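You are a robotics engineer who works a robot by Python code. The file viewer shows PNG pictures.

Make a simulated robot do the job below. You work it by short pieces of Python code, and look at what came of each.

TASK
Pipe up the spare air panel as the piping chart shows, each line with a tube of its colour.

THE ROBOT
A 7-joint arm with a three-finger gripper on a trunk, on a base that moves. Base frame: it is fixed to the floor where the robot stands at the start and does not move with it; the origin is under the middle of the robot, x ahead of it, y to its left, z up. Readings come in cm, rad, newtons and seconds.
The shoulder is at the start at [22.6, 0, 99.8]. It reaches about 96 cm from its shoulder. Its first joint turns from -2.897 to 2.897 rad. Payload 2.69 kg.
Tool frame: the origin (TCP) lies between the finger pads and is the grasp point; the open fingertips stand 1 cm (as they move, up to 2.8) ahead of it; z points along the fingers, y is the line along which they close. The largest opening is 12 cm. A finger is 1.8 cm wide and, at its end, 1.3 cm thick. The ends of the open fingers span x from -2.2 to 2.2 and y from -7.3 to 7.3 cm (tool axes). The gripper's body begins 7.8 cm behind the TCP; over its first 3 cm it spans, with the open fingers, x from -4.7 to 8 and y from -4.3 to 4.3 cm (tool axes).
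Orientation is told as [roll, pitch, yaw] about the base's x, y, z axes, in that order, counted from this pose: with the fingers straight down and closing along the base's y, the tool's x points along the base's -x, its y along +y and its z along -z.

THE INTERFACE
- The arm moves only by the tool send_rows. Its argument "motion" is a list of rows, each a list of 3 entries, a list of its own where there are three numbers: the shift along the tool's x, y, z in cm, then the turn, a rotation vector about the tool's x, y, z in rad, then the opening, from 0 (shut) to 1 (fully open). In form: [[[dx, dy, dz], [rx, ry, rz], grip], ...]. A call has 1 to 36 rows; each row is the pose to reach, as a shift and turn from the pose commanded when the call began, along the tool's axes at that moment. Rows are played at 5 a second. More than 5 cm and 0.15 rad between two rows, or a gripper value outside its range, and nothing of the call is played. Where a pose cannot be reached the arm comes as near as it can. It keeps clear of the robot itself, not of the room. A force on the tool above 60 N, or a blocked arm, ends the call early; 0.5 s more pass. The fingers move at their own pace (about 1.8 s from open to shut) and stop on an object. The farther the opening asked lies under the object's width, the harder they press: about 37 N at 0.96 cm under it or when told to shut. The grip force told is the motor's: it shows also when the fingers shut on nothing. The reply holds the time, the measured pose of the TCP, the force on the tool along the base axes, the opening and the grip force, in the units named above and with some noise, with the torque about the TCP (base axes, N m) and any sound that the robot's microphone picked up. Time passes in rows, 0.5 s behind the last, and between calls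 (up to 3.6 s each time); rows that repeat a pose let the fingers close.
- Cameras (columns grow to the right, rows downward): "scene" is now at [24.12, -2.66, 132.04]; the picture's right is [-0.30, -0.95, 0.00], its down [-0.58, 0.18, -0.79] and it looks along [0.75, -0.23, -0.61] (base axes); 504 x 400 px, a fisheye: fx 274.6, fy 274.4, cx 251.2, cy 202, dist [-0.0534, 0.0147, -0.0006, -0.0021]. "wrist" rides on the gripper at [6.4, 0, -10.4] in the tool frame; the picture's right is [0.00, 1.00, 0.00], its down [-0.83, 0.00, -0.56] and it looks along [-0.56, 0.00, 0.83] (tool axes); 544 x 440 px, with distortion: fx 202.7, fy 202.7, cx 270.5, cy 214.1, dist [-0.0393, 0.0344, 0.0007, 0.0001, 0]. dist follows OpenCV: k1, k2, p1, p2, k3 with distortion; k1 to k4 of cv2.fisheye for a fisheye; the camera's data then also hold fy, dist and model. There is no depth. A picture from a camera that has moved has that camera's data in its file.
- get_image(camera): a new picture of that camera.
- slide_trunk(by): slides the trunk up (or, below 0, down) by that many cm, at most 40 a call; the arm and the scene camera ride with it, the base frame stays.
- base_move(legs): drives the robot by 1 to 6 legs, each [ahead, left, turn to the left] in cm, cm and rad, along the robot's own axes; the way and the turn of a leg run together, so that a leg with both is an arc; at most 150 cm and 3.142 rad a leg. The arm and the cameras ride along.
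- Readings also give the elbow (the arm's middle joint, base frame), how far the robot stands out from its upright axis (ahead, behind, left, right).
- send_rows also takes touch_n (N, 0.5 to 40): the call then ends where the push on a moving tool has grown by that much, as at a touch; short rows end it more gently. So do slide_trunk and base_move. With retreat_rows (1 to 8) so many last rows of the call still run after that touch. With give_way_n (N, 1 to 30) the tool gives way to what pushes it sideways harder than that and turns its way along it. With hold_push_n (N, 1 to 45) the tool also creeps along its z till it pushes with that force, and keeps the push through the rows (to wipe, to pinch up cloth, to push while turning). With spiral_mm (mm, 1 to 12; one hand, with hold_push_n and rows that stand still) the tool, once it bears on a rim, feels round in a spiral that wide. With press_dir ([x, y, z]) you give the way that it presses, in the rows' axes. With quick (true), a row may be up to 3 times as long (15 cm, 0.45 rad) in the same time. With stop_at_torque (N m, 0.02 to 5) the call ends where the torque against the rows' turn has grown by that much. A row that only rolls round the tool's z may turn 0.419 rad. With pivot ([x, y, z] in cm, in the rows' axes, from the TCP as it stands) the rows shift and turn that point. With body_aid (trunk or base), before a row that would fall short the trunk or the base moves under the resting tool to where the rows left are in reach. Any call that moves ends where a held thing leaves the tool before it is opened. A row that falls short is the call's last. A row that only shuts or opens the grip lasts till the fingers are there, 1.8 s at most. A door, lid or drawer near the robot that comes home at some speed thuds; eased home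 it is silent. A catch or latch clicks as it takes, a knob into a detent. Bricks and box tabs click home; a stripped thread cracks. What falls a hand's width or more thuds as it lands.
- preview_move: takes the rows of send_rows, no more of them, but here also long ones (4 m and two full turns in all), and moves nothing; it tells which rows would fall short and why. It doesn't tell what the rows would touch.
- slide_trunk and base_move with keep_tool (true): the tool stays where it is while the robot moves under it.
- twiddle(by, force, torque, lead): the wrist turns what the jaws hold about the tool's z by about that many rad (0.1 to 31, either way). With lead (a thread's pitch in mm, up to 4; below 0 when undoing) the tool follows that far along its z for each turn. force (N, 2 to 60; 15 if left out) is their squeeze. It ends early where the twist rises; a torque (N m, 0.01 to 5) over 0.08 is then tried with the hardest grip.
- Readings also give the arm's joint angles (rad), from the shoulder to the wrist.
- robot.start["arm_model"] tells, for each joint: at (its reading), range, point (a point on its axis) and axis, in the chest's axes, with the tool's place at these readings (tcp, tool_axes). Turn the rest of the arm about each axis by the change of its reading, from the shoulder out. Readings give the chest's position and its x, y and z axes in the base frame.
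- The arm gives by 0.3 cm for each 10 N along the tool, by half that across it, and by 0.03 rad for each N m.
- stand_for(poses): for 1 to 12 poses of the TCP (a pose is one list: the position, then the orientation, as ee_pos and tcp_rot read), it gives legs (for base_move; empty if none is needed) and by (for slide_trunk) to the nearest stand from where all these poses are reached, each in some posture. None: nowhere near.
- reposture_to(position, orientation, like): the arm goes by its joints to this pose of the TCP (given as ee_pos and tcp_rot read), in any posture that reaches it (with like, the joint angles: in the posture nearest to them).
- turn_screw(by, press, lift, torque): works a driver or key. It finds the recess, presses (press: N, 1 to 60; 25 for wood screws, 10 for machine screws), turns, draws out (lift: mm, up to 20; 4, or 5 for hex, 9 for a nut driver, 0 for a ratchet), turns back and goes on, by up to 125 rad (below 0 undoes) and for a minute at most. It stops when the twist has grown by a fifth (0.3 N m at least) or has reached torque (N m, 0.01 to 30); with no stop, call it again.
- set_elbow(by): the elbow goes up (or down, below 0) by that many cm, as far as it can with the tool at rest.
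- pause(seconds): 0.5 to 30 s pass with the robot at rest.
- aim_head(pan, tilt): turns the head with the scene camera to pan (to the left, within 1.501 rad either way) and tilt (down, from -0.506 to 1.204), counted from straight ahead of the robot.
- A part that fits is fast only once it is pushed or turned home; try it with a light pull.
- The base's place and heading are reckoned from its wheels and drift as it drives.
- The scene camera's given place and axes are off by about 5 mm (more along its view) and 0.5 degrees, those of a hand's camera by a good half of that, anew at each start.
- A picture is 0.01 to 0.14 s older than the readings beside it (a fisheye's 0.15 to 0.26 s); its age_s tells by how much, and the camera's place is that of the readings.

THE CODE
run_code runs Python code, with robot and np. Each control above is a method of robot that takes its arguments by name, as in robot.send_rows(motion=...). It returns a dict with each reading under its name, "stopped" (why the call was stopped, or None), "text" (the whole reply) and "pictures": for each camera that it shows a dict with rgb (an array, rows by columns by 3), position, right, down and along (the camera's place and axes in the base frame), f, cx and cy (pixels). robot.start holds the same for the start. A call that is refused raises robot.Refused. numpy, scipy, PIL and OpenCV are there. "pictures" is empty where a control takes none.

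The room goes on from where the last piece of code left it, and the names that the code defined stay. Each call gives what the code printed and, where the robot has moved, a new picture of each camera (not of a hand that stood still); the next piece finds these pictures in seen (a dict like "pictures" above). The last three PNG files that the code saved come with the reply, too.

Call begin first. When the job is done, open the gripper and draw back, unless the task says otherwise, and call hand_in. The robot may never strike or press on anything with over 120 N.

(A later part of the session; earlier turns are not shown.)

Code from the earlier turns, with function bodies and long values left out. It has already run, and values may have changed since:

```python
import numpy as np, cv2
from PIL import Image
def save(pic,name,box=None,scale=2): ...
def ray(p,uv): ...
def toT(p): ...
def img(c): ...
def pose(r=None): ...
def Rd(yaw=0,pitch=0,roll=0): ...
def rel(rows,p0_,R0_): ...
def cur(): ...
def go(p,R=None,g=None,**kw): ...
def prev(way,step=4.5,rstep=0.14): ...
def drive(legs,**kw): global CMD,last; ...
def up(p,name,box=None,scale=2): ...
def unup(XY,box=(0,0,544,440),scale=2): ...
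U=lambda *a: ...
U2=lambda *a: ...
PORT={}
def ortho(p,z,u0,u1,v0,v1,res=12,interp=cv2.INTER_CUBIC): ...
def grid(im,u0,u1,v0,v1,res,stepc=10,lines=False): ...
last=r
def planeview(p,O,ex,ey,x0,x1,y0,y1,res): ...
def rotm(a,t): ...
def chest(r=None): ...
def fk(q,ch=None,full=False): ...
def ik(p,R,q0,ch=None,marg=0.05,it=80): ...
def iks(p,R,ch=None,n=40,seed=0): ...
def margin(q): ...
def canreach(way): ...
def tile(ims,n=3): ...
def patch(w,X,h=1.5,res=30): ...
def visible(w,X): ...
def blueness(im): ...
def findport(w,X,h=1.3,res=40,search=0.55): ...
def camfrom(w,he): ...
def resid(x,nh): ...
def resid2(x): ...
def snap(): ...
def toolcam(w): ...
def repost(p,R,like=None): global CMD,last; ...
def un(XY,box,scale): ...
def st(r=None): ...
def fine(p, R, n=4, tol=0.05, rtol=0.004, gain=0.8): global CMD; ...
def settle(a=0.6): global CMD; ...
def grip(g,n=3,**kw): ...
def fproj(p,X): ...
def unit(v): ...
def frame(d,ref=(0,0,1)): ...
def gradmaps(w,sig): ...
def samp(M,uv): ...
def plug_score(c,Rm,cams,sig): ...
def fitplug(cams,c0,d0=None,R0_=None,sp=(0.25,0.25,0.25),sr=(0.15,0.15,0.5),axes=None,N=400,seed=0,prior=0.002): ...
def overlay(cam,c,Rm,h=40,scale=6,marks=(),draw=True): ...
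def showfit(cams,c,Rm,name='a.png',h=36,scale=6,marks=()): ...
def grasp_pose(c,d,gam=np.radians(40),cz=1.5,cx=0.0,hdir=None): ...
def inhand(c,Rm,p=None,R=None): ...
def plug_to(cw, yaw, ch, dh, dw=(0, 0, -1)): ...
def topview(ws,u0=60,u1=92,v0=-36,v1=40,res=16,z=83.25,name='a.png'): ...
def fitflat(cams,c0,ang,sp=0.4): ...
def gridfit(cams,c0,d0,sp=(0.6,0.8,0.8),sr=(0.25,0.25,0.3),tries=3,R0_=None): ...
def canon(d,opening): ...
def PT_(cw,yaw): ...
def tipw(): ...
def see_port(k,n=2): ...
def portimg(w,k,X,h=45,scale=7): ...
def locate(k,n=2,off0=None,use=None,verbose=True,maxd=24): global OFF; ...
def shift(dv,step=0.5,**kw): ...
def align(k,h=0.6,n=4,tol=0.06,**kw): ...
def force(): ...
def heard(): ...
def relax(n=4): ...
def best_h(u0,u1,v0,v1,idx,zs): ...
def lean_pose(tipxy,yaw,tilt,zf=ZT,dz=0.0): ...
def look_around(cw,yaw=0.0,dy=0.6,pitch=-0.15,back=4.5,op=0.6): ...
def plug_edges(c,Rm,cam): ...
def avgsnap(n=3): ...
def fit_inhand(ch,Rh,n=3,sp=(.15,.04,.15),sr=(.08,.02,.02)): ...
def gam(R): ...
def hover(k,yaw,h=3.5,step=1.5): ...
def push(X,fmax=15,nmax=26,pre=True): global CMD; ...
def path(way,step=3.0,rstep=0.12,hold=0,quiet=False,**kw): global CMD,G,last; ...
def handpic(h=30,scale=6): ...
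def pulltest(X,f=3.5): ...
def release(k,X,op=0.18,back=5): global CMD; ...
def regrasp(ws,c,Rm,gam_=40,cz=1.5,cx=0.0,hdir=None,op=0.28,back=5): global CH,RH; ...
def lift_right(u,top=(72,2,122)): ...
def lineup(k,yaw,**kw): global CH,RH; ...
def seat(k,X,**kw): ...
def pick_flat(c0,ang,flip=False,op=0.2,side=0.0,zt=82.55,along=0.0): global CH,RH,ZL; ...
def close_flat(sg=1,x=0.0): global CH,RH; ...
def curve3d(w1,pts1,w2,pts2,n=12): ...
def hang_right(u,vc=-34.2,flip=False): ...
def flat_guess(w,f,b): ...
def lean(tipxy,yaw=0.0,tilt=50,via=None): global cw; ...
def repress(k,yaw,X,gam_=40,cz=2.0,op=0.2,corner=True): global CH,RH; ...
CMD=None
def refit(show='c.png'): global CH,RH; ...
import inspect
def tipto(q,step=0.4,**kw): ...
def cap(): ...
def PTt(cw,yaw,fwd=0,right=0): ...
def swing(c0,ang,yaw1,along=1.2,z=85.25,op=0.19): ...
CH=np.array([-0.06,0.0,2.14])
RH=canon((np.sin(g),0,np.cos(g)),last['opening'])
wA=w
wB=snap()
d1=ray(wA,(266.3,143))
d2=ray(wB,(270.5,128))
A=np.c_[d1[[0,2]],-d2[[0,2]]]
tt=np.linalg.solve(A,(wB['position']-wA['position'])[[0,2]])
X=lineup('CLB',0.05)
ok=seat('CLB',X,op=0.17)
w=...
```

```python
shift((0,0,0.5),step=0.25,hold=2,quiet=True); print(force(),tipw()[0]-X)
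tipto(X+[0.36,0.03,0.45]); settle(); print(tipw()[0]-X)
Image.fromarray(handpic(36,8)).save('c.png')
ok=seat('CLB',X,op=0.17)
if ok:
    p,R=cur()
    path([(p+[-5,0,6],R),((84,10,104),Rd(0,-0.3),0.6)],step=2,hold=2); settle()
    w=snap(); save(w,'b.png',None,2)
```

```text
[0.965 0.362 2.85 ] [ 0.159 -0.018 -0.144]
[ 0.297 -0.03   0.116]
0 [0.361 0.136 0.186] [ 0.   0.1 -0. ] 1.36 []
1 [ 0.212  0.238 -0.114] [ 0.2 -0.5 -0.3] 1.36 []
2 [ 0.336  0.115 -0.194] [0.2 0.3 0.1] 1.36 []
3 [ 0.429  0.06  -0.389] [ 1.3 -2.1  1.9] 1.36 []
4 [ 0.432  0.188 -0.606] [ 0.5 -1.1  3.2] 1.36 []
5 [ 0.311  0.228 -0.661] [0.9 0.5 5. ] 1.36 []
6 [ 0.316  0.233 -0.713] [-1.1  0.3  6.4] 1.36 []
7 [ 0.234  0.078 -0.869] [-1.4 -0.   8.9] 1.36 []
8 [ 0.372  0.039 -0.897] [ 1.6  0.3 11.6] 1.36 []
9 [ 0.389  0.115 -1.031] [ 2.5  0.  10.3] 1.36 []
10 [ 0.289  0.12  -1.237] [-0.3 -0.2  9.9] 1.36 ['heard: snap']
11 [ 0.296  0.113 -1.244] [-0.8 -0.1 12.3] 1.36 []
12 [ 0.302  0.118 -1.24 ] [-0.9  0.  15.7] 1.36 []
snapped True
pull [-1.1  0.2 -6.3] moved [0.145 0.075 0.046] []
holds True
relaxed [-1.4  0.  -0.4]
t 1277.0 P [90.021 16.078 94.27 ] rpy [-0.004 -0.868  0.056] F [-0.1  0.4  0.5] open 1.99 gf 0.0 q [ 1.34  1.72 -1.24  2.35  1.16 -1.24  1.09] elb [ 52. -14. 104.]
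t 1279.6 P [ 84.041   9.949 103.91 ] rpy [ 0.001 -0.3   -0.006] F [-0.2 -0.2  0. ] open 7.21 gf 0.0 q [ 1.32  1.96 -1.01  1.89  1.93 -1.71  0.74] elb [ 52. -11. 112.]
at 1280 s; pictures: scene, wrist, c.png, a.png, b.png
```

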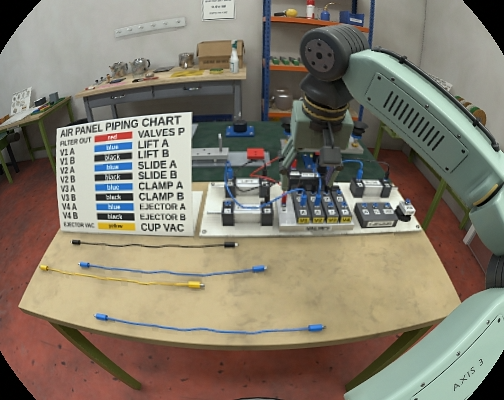

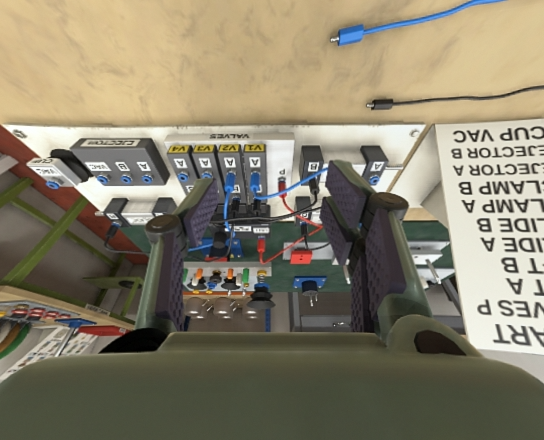

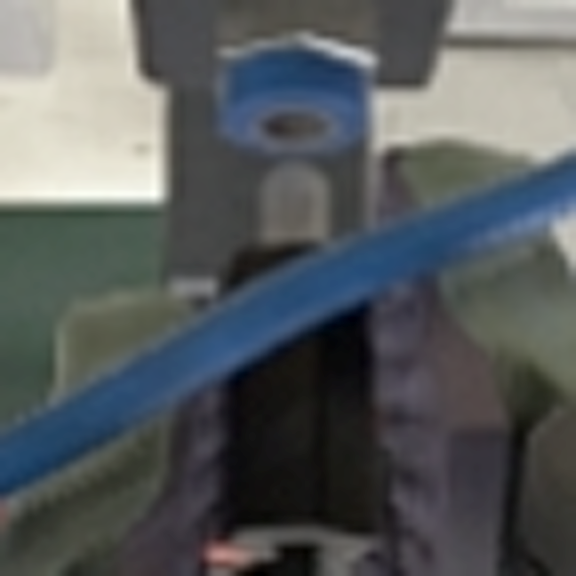

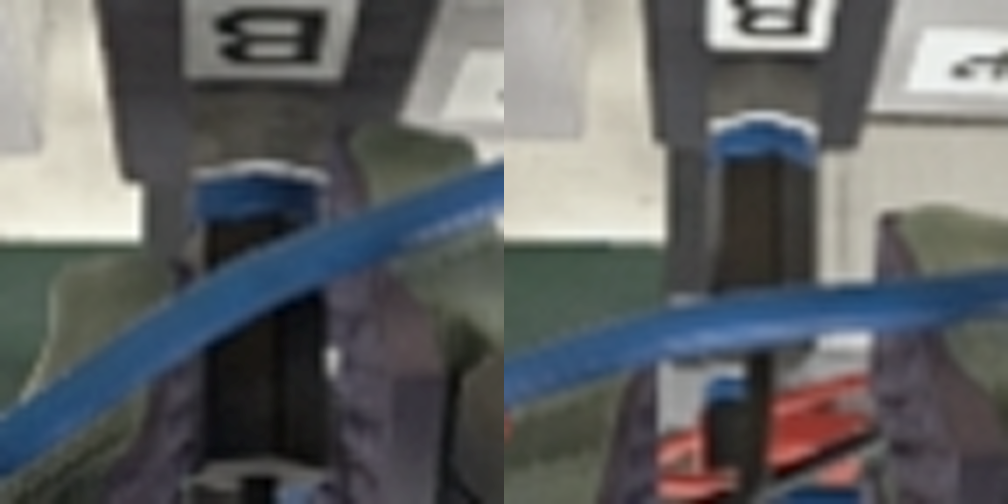

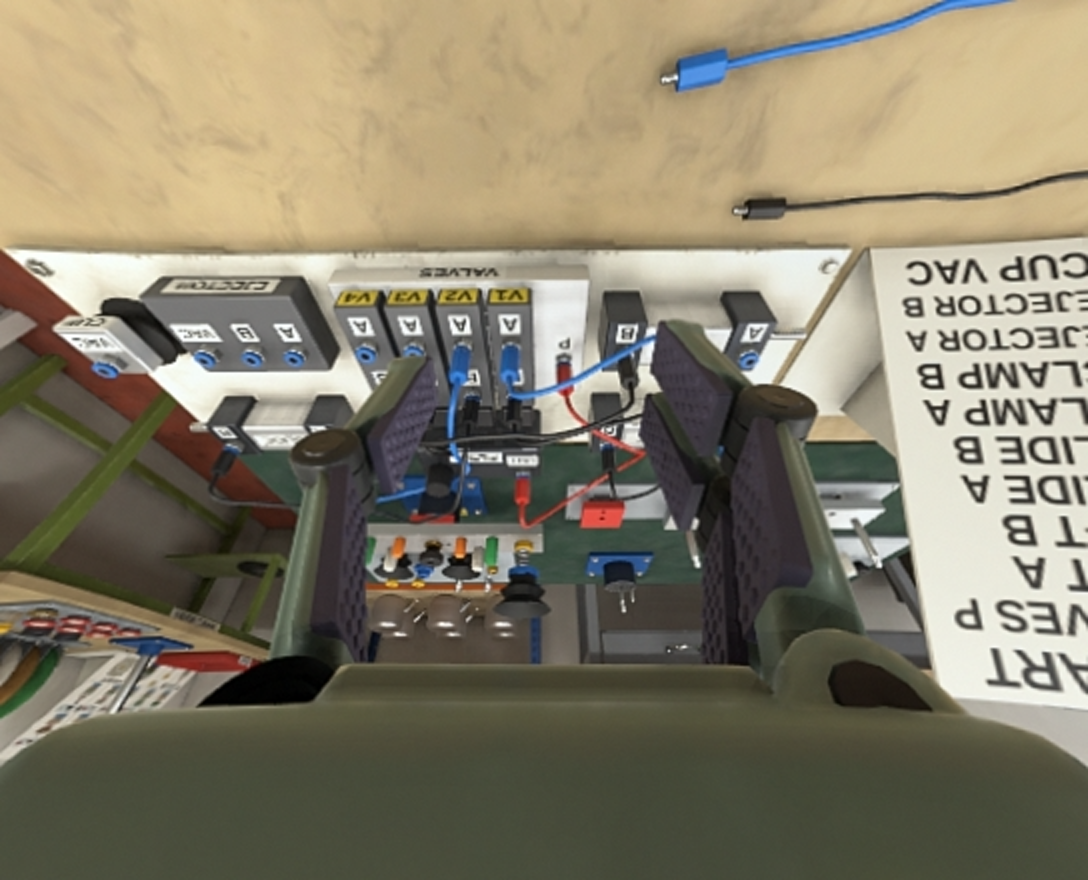

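```python
BIAS=0.25
c0,ang=flat_guess(w,(339,38.5),(363,33))
go((c0[0],c0[1],96),Rd(1.5),0.3,step=2.5,quiet=True)
res=pick_flat(c0,ang,op=0.2,along=0.0)
if res and 1.1<last['opening']<1.5:
    p,R=cur(); u=77.5
    path([(p+[0,-0.5,2.7],R),((79,0,87.5),Rd(1.57)),((u,-22,87.5),Rd(1.57)),((u,-29,87.5),Rd(1.57))],step=1.8,quiet=True)
    ws,c,Rm=hang_right(u)
```

```text
guess [79.635 18.641 83.2  ] -1.398110767018098
plug [79.662 18.55  83.149] [ 0.157 -0.988 -0.001] 0.223
plug [79.647 18.616 83.148] [ 0.161 -0.987  0.002] 0.203
t 1287.8 P [79.703 18.706 84.71 ] rpy [ 0.002 -0.001  1.733] F [-0.7 -0.7  0.1] open 2.41 gf 0.1 q [ 1.12  1.76 -1.35  2.14  1.85 -1.65 -0.68] elb [ 59. -11. 105.]
   > stopped in row 13: the force on the tool changed by as much as was asked; the commanded pose now lies on the row's line, as far along as the tool got
down at [79.703 18.706 84.71 ] expected [79.647 18.616 84.77 ] touched True
t 1289.7 P [79.694 18.702 84.71 ] rpy [-0.007  0.001  1.732] F [ 0.1 -0.  -0. ] open 1.44 gf 37.1 q [ 1.13  1.76 -1.35  2.15  1.84 -1.64 -0.68] elb [ 59. -11. 104.]
in hand [0.145 0.023 1.654] [ 1.    -0.006 -0.002] 0.199
t 1305.6 P [ 78.863 -34.78   85.99 ] rpy [-0.003 -0.002  2.071] F [-0.  -0.1  0. ] open 8.36 gf 0.0 q [ 1.42  1.7  -1.43  0.93  1.6  -1.76 -2.55] elb [ 49. -15. 103.]
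hanging [ 77.319 -33.271  79.636] [-0.009 -0.578 -0.816] [ 0.998 -0.052  0.026] 0.269
at 1306 s; pictures: scene, wrist, a.png, c.png
```

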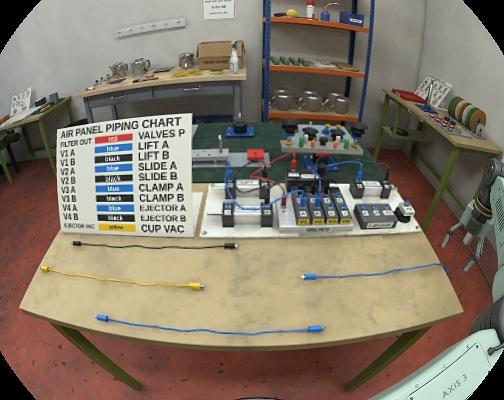

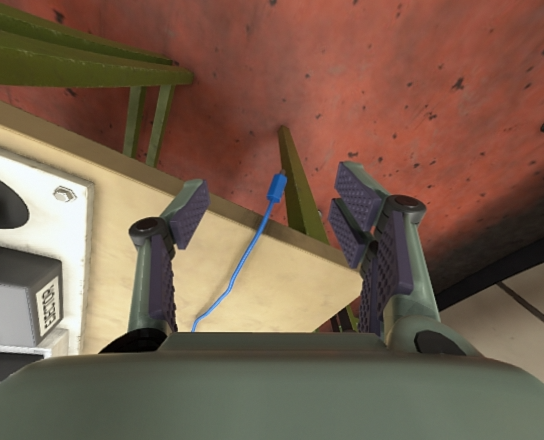

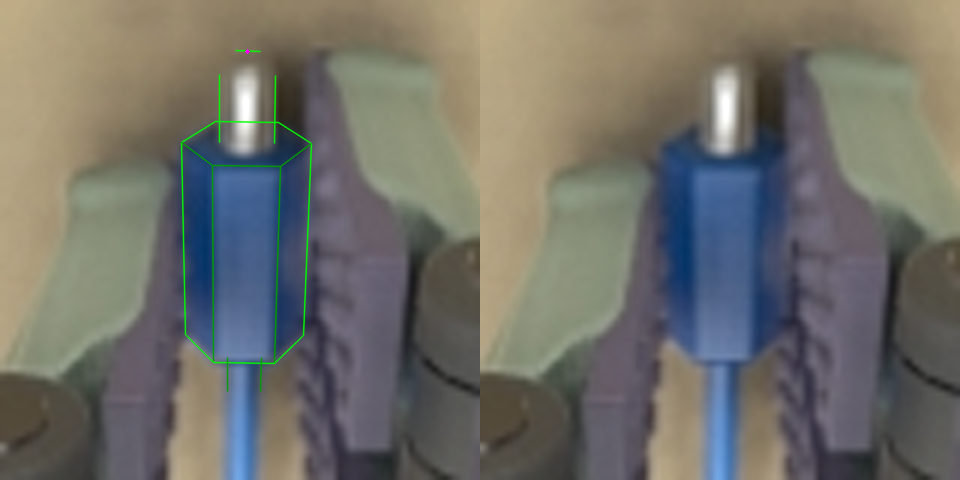

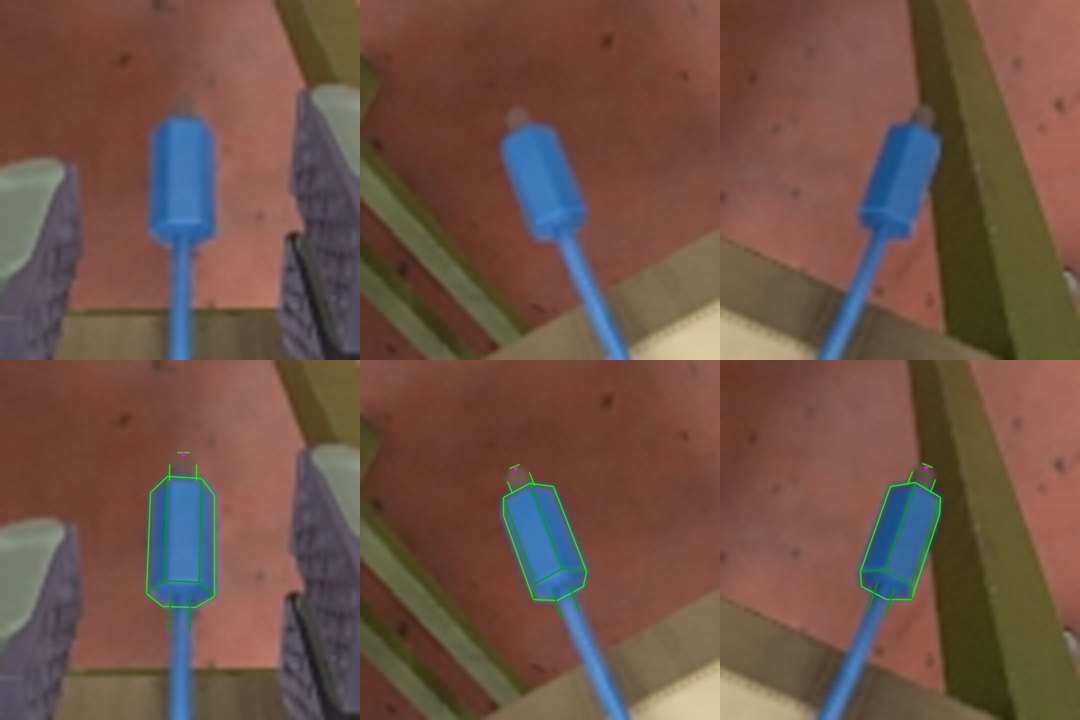

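```python
ok=regrasp(ws,c,Rm,gam_=41,cx=0.05,cz=1.75); print(ok)
def trylift(cands):
    for way in cands:
        ok,t=canreach(way); print(t[:120])
        if ok: path(way,step=1.6,rstep=0.07,hold=6); return True
    return False
if ok:
    p,R=cur()
    trylift([[(p+[0,-1,7],R),((u+1,-27,96),Rd(1.5,-0.3)),PT_((78,-14,106),1.4),PT_((78,-2,118),1.3),PT_((78,2,123),1.0)],
             [(p+[0,-1,7],R),((u+1,-27,96),Rd(1.4,-0.3)),PT_((78,-14,105),1.1),PT_((78,-2,116),0.9),PT_((78,3,123),0.6)],
             [(p+[0,-1,7],R),((u+1,-27,96),Rd(1.2,-0.3)),PT_((u+3,-12,104),0.5),PT_((78,0,115),0.2),PT_((79,5,123),0.2)]])
    s=img('scene'); save(s,'b.png',(200,20,504,360),3)
```

```text
refit [ 77.358 -33.336  79.567] [ 0.039 -0.065 -0.069] [-0.01  -0.586 -0.811] 0.263
t 1309.8 P [ 77.333 -33.365  81.39 ] rpy [-0.003 -0.092  1.555] F [ 0.3 -0.1  0.9] open 3.31 gf 0.1 q [ 1.48  1.66 -1.48  0.99  1.68 -1.74 -2.02] elb [ 47. -16. 100.]
before closing [ 0.139 -0.019  1.818] [0.658 0.003 0.753]
t 1311.4 P [ 77.324 -33.368  81.39 ] rpy [-0.003 -0.091  1.555] F [ 0.1 -0.  -0.1] open 1.37 gf 36.7 q [ 1.48  1.66 -1.48  0.99  1.68 -1.74 -2.02] elb [ 47. -16. 100.]
in hand [-0.042  0.056  1.867] 40.9 0.22
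True
would fall short: row 8, 9, 10, 11, 12, 13, 14, 15, 16 (row 8: the arm would meet the robot's body; short by 2.8 cm and 
would fall short: row 16 (row 16: the arm would meet the robot's body; short by 3.0 cm and 0.105 rad; another posture of
would fall short: row 17 (row 17: the arm would meet the robot's body; short by 2.0 cm and 0.0 rad; another posture of t
at 1311 s; pictures: scene, wrist, a.png, b.png
```

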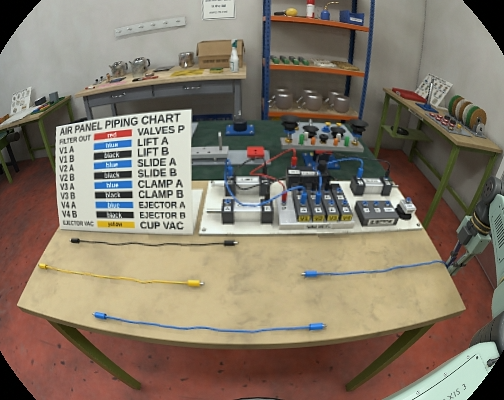

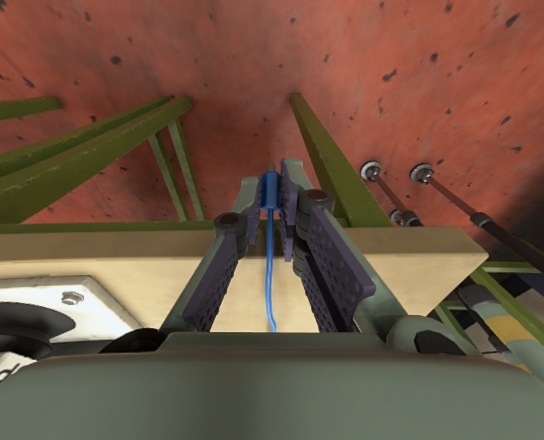

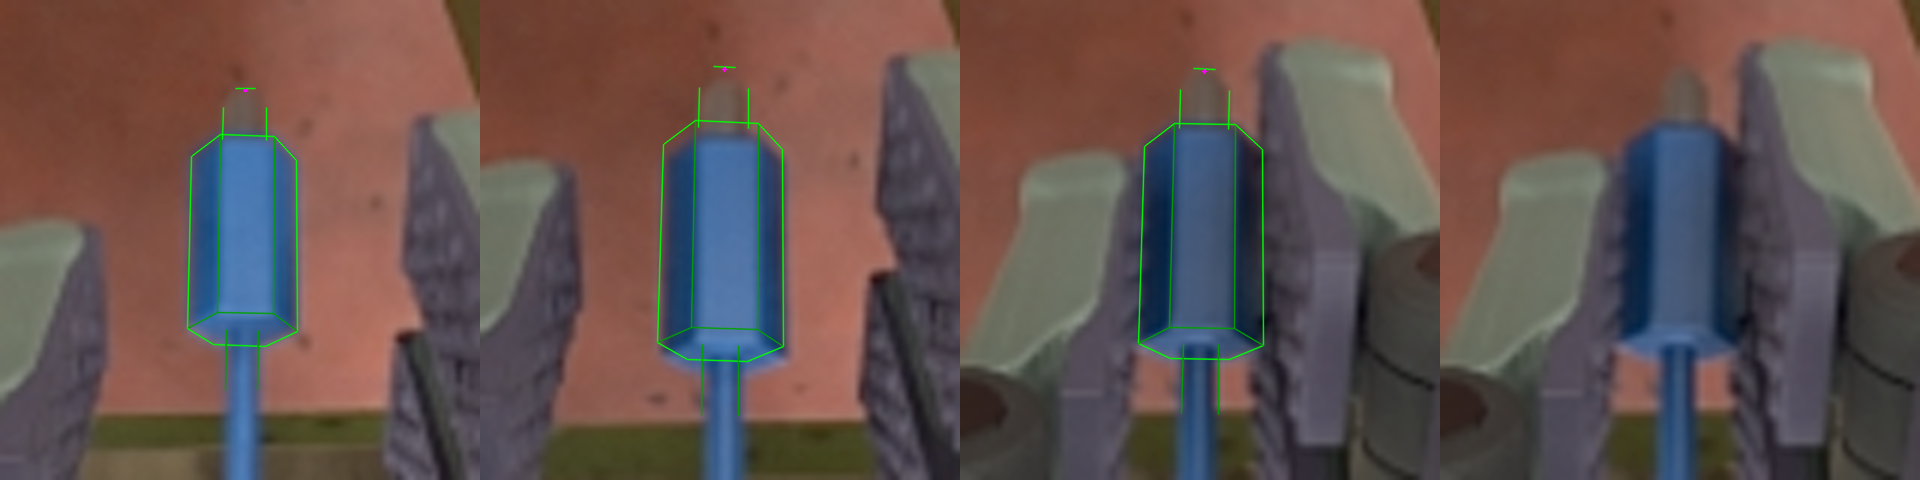

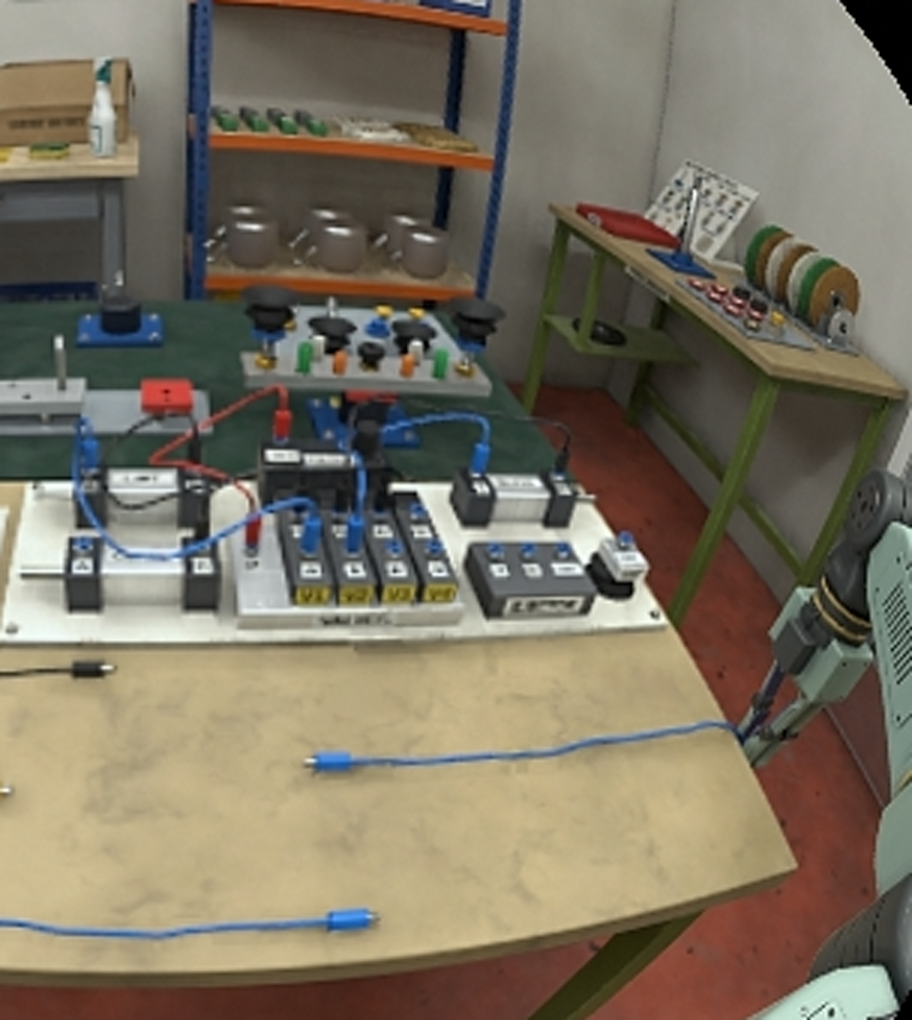

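```python
print([k for k in last.keys()]); print({k:last[k] for k in last if 'chest' in k or 'trunk' in k}); print({k:robot.start[k] for k in robot.start if 'chest' in k or 'trunk' in k})
p,R=cur()
trylift([[(p+[0,-1,7],R),((u+1,-27,96),Rd(1.4,-0.3)),PT_((78,-14,105),1.1),PT_((78,-2,116),0.9)]])
print({k:last[k] for k in last if 'chest' in k or 'trunk' in k})
s=img('scene'); save(s,'b.png',(200,20,504,360),3)
```

```text
['stopped', 'text', 'time', 'ee_pos', 'tcp_rot', 'ft_force', 'mean force', 'torque', 'opening', 'grasp_force', 'joint angles', 'elbow', "joints allow a turn about the tool's z of", 'trunk travel left (down, up)', 'robot x, y, heading', 'stands out', 'chest position', 'chest axes', 'head pan, tilt', 'pictures']
{'trunk travel left (down, up)': [-54.0, 7.3], 'chest position': [35.56, 6.88, 96.2], 'chest axes': [[0.9294, -0.3692, 0.0], [0.3692, 0.9294, 0.0], [0.0, 0.0, 1.0]]}
{'trunk travel left (down, up)': [-57.5, 3.8], 'chest position': [12.61, 0.04, 99.88], 'chest axes': [[1.0, 0.0, 0.0], [0.0, 1.0, 0.0], [0.0, 0.0, 1.0]]}
every row is in reach
t 1319.4 P [ 77.242  -2.951 117.35 ] rpy [-0.    -0.716  0.9  ] F [ 0.2 -0.1 -0.4] open 1.37 gf 36.5 q [ 1.63  1.92 -0.86  1.44  2.43 -1.73 -0.6 ] elb [ 41. -14. 111.]
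{'trunk travel left (down, up)': [-54.0, 7.3], 'chest position': [35.56, 6.88, 96.19], 'chest axes': [[0.9294, -0.3692, 0.0], [0.3692, 0.9294, 0.0], [0.0, 0.0, 1.0]]}
at 1319 s; pictures: scene, wrist, b.png
```

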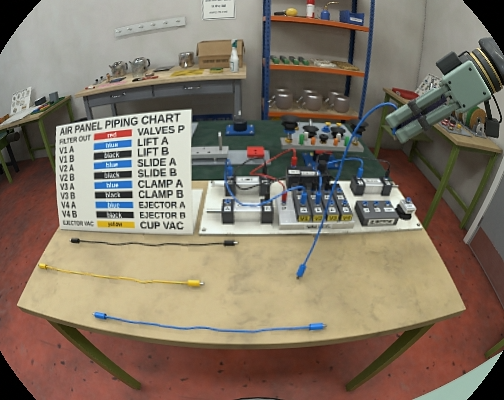

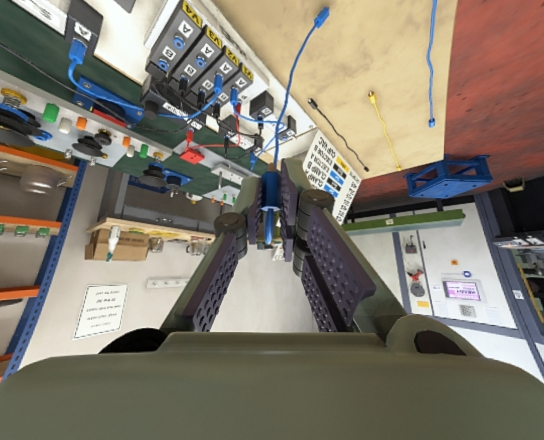

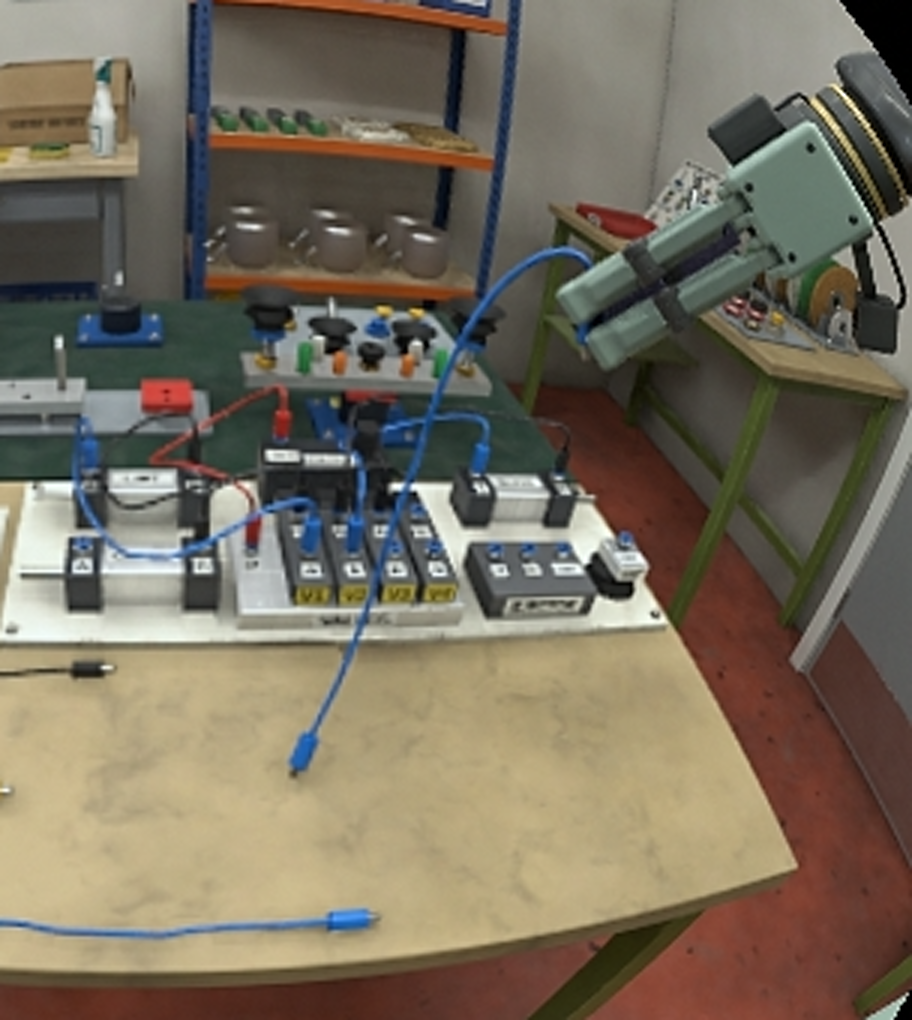

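```python
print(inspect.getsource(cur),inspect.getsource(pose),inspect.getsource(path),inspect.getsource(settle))
print(cur()[0],pose()[0])
```

```text
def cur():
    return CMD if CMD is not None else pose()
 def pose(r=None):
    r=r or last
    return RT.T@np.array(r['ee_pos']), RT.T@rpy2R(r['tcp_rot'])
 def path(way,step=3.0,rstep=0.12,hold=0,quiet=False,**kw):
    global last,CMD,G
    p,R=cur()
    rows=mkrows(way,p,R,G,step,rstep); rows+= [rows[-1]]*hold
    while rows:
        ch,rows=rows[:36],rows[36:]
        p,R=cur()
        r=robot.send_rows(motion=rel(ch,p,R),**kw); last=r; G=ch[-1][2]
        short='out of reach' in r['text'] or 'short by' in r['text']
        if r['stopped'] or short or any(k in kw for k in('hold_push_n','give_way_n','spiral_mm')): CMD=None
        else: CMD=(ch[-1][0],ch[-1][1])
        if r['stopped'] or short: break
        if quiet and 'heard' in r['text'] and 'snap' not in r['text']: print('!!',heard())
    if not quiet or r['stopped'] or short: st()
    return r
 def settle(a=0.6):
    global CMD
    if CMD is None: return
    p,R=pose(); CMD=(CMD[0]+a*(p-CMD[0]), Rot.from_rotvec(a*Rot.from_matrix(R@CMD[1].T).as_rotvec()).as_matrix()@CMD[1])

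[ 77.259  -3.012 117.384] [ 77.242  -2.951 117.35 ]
at 1319 s; pictures: none, as the robot has not moved
```

```python
def trunk(by):
    global last,CMD
    last=robot.slide_trunk(by=by); CMD=None; st()
trunk(4)
ok=trylift([[PT_((78,-3,122.5),0.4),PT_((77,-13,122.5),0.1)],[PT_((79,-2,122.5),0.3),PT_((78,-12,122),0.1)]])
if ok:
    robot.pause(seconds=1.5)
    p,R=cur(); go(p+[0,0,-7.5],R,step=1.0,hold=2)
    s1=img('scene')
    way=[PT_((84,-8,109),0.0),PT_((92,-5,102),0.05),PT_((94,-4,97),0.05)]
    ok,t=canreach(way); print(t)
    if ok: path(way,step=1.2,hold=3,touch_n=6)
    s2=img('scene')
    Image.fromarray(np.concatenate([cv2.resize(s['rgb'][100:320,270:490],None,fx=4,fy=4,interpolation=cv2.INTER_CUBIC) for s in(s1,s2)],1)).save('b.png')
```

```text
t 1320.5 P [ 77.366  -3.02  121.39 ] rpy [ 0.002 -0.716  0.898] F [-0.4  0.4  0.2] open 1.37 gf 36.8 q [ 1.63  1.92 -0.85  1.45  2.43 -1.73 -0.6 ] elb [ 41. -14. 115.]
every row is in reach
t 1324.9 P [ 75.673 -13.172 123.95 ] rpy [-0.019 -0.716  0.115] F [-0.   0.2 -0.2] open 1.37 gf 37.3 q [ 1.8   1.94 -0.76  1.51  2.05 -1.63 -0.04] elb [ 35. -13. 115.]
t 1328.6 P [ 75.777 -13.163 116.47 ] rpy [-0.02  -0.718  0.116] F [-0.1 -0.5 -0.8] open 1.37 gf 37.4 q [ 1.87  1.79 -0.81  1.74  1.99 -1.53 -0.  ] elb [ 33. -14. 110.]
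every row is in reach
t 1340.2 P [92.752 -4.238 98.42 ] rpy [-0.015 -0.718  0.057] F [ 0.3 -0.  -0.3] open 1.37 gf 37.1 q [ 1.57  1.74 -1.27  1.94  1.56 -1.13  0.4 ] elb [ 44. -16. 108.]
at 1340 s; pictures: scene, wrist, b.png
```

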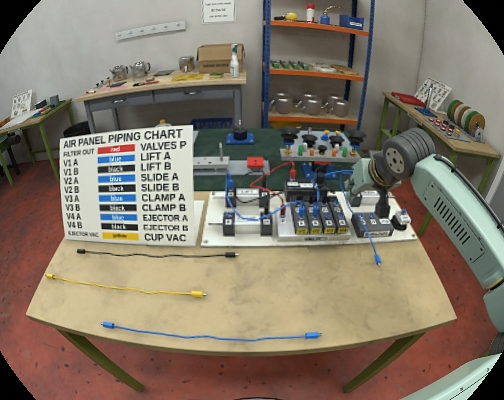

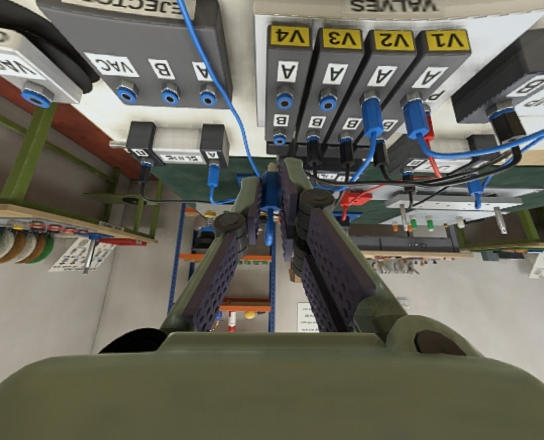

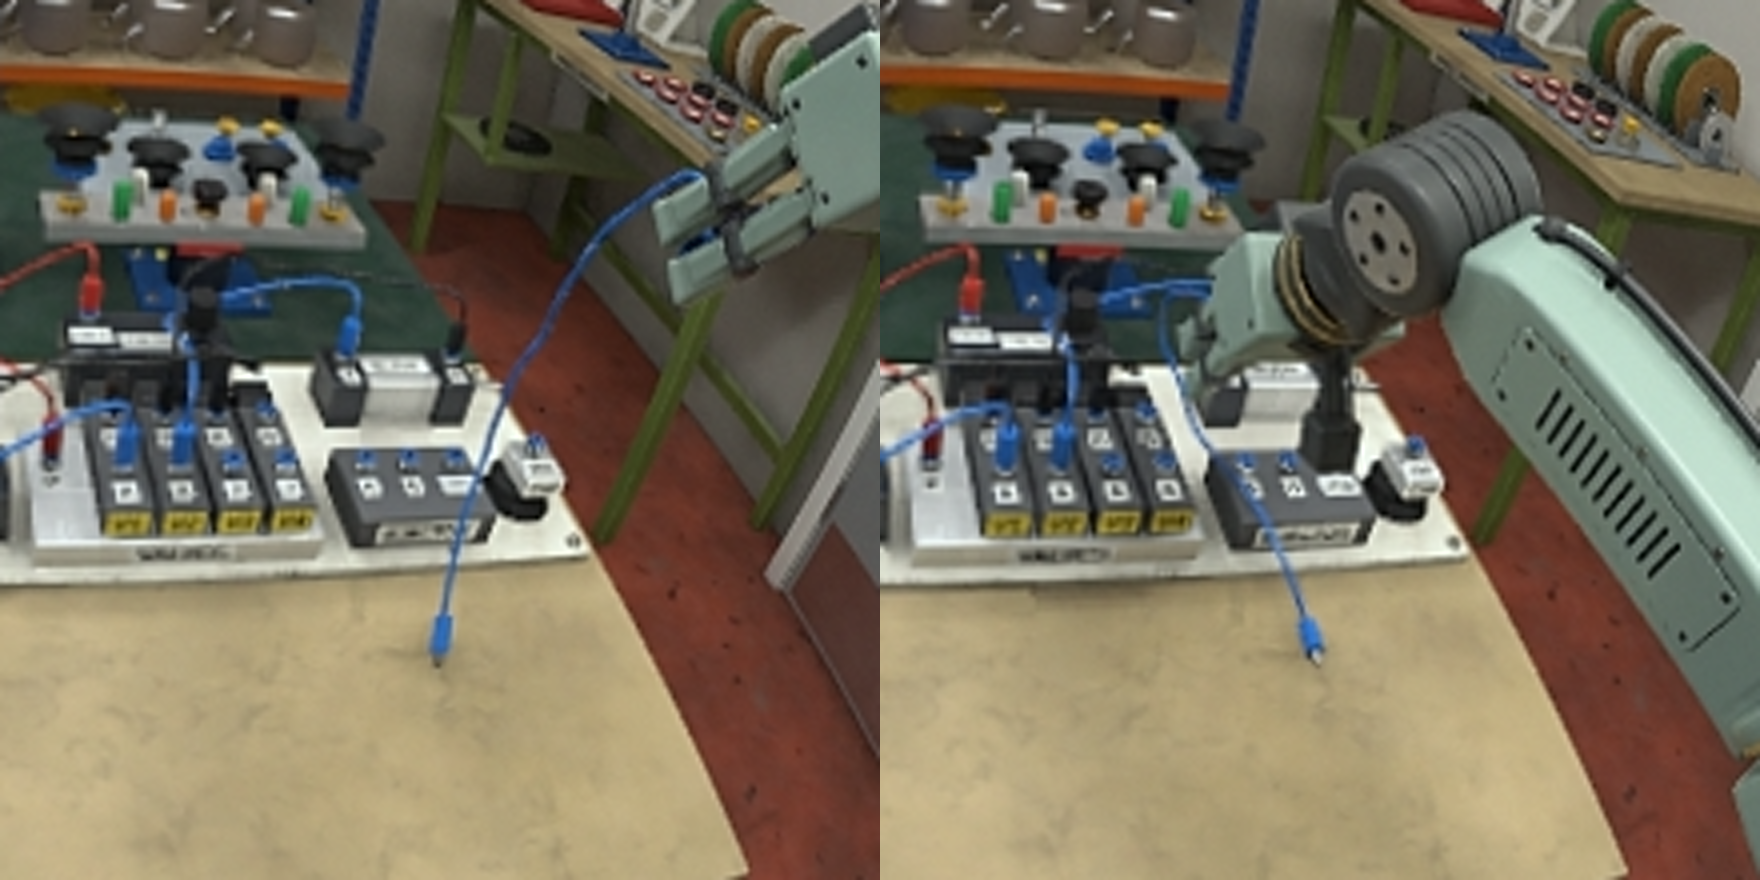

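```python
refit(show='c.png')
OFF=np.array([-0.42,-0.05,-0.17])
r=go(*PT_(PORT['V3A']+OFF+[0,0,2.2+3.5],0.05),step=0.8,hold=2,touch_n=5); settle()
X=lineup('V3A',0.05); print(X,CH,RH[:,2],gam(RH))
```

```text
[([-0.13, 0.06, 1.93], 39.4, 0.205), ([-0.12, 0.06, 1.91], 40.9, 0.205), ([-0.06, 0.04, 1.86], 41.9, 0.203)] was [-0.042  0.056  1.867] 40.9
t 1343.2 P [93.16   0.153 96.25 ] rpy [-0.006 -0.718  0.057] F [ 0.2  0.1 -0.4] open 1.37 gf 36.4 q [ 1.53  1.75 -1.32  2.02  1.49 -1.09  0.55] elb [ 45. -16. 108.]
off [-0.282 -0.057 -0.111] rot [-0.003 -0.002  0.001] sd [0.064 0.013 0.052] {'V3A': [-0.1, 0.0], 'V4A': [0.0, 0.0], 'V4B': [0.4, 0.0], 'EJA': [-0.1, -0.1], 'EJB': [-0.0, -0.0]}
in hand [-0.06   0.057  1.928] 41.4 0.211 was [-0.095  0.058  1.898] 40.9
off [-0.5    0.026 -0.145] rot [-0.004 -0.001 -0.   ] sd [0.069 0.013 0.049] {'V3A': [0.0, 0.0], 'V4A': [-0.1, -0.0], 'EJA': [-0.0, -0.1], 'EJB': [0.0, 0.0]}
  tip error [-0.011 -0.044  0.004]
off [-0.304  0.103 -0.054] rot [-0.002 -0.001  0.003] sd [0.07  0.012 0.045] {'V3A': [-0.0, 0.0], 'V4A': [0.1, -0.0], 'EJA': [0.0, -0.1], 'EJB': [-0.0, 0.0]}
  tip error [-0.07  -0.031  0.066] axis [ 0.    -0.004 -1.   ]
[94.518  0.656 89.196] [-0.078  0.058  1.913] [0.658 0.    0.753] 41.1
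at 1346 s; pictures: scene, wrist, c.png, a.png
```

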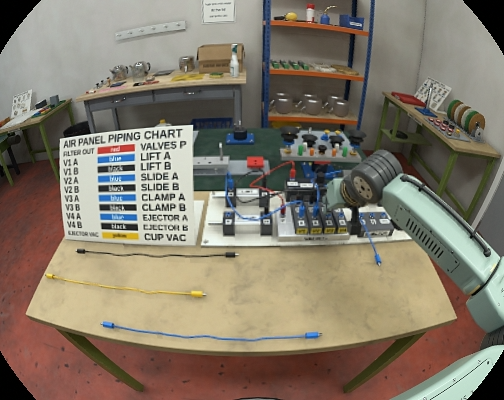

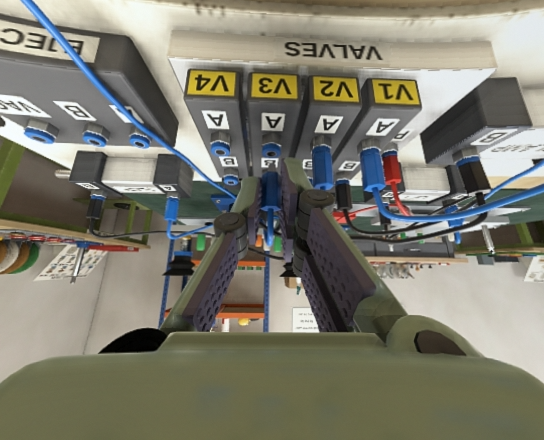

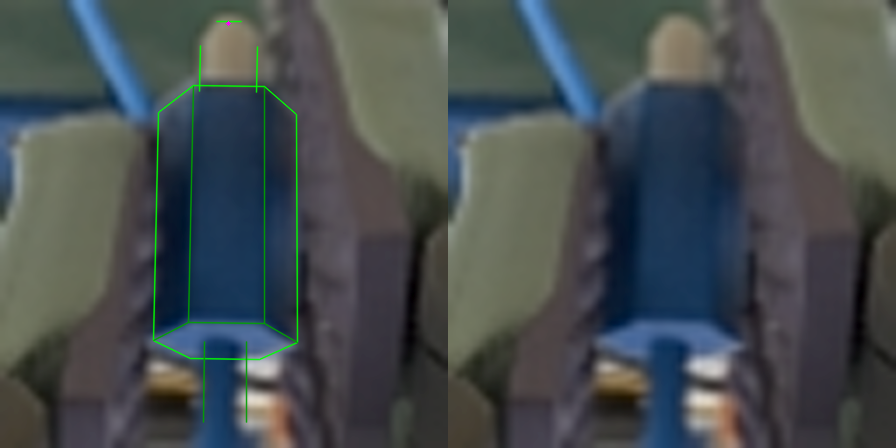

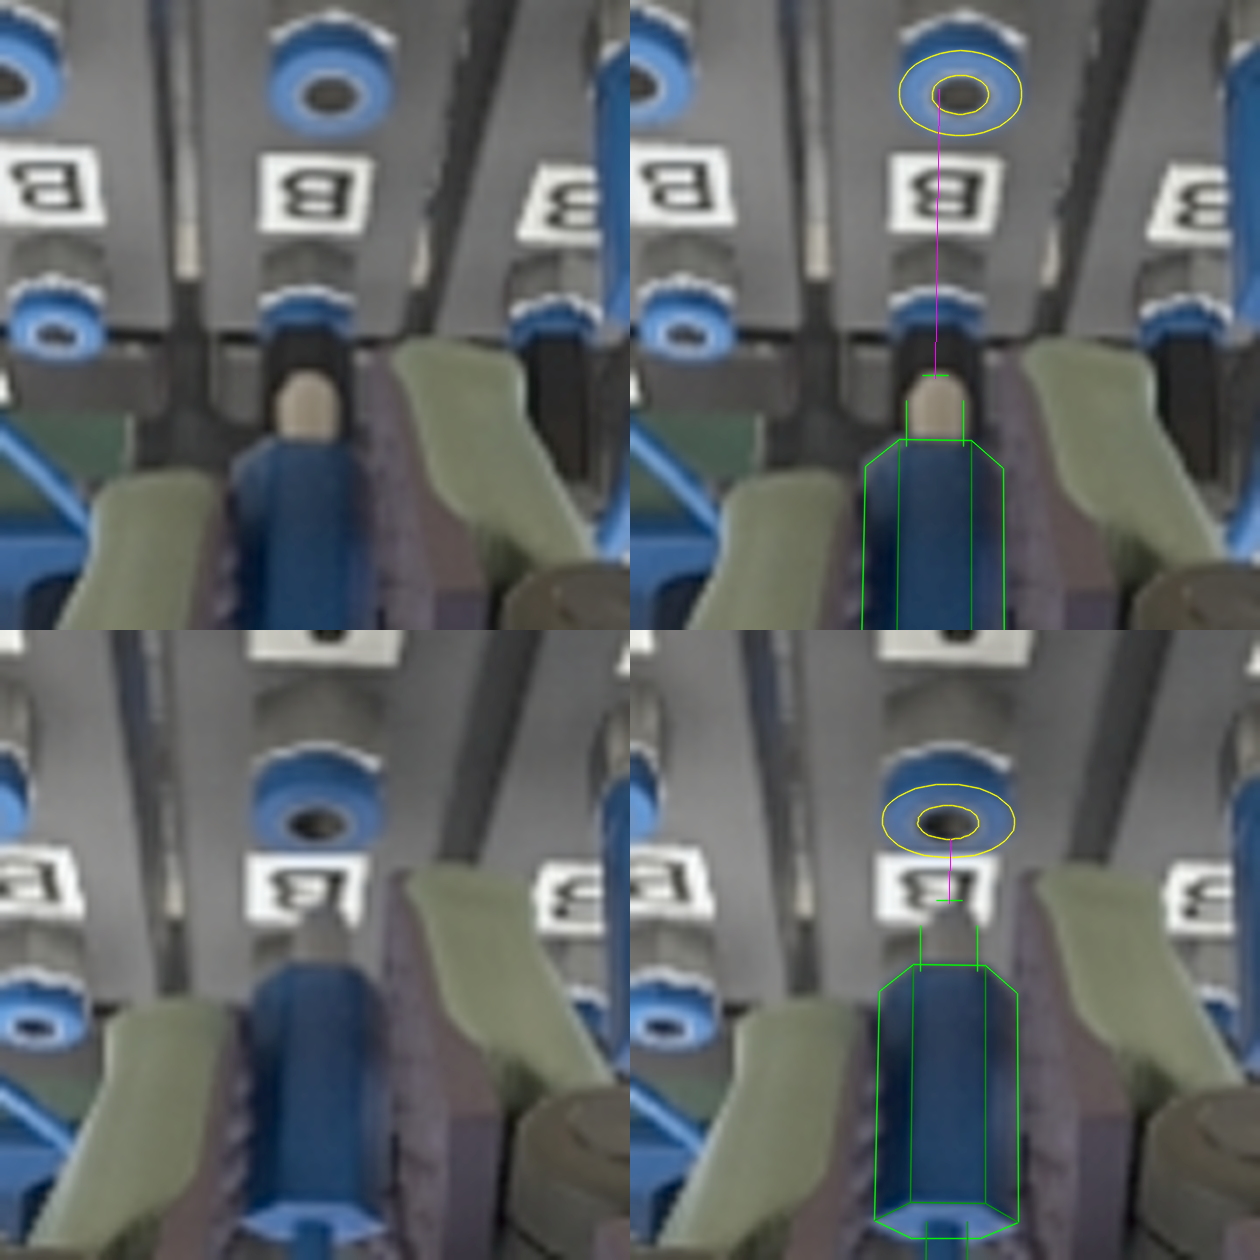

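```python
ok=seat('V3A',X,op=0.17)
if ok:
    p,R=cur()
    path([(p+[-5,-1,6],R),((84,-10,102),Rd(0,-0.2),0.6)],step=2,hold=2); settle()
    w=snap(); save(w,'b.png',None,2)
```

```text
0 [ 0.155 -0.008 -0.056] [ 0.2  0.2 -0. ] 1.37 []
1 [ 0.157  0.068 -0.086] [ 0.3  0.4 -0.2] 1.37 []
2 [ 0.13  -0.117 -0.226] [ 0.5 -1.5  1.2] 1.37 []
3 [ 0.129 -0.149 -0.503] [ 0.5 -1.   3. ] 1.37 []
4 [ 0.131 -0.152 -0.549] [ 0.7 -1.   3.8] 1.37 []
5 [ 0.121 -0.088 -0.528] [ 1.1 -0.8  5.6] 1.37 []
6 [ 0.103 -0.269 -0.625] [ 1.4 -1.   8.6] 1.37 []
7 [ 0.11  -0.282 -0.658] [-1.8 -1.2  9.4] 1.37 []
8 [ 0.109 -0.189 -0.923] [ 1.3 -1.3  9.7] 1.37 []
9 [ 0.113 -0.114 -1.077] [-1.  -1.2  9. ] 1.37 ['heard: snap']
10 [-0.023 -0.2   -1.233] [-1.2  0.3 11.1] 1.37 []
11 [-0.031 -0.194 -1.246] [ 1.1 -0.4 13.6] 1.37 []
12 [-0.031 -0.189 -1.244] [-1.3 -0.8 16.9] 1.37 []
snapped True
pull [-1.3  1.8 -4.9] moved [ 0.005 -0.007  0.015] []
holds True
relaxed [ 1.8  0.6 -0.6]
t 1367.5 P [89.829  0.358 95.19 ] rpy [-0.009 -0.721  0.058] F [ 0.7 -0.6 -0.6] open 2.02 gf 0.1 q [ 1.61  1.72 -1.31  2.13  1.47 -1.09  0.57] elb [ 42. -16. 107.]
t 1369.8 P [ 83.791  -9.851 101.94 ] rpy [-0.001 -0.196 -0.004] F [-0.2 -0.7  0.1] open 7.18 gf 0.0 q [ 1.54  1.95 -1.26  1.63  1.94 -1.64  0.2 ] elb [ 45. -13. 114.]
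at 1370 s; pictures: scene, wrist, a.png, b.png
```

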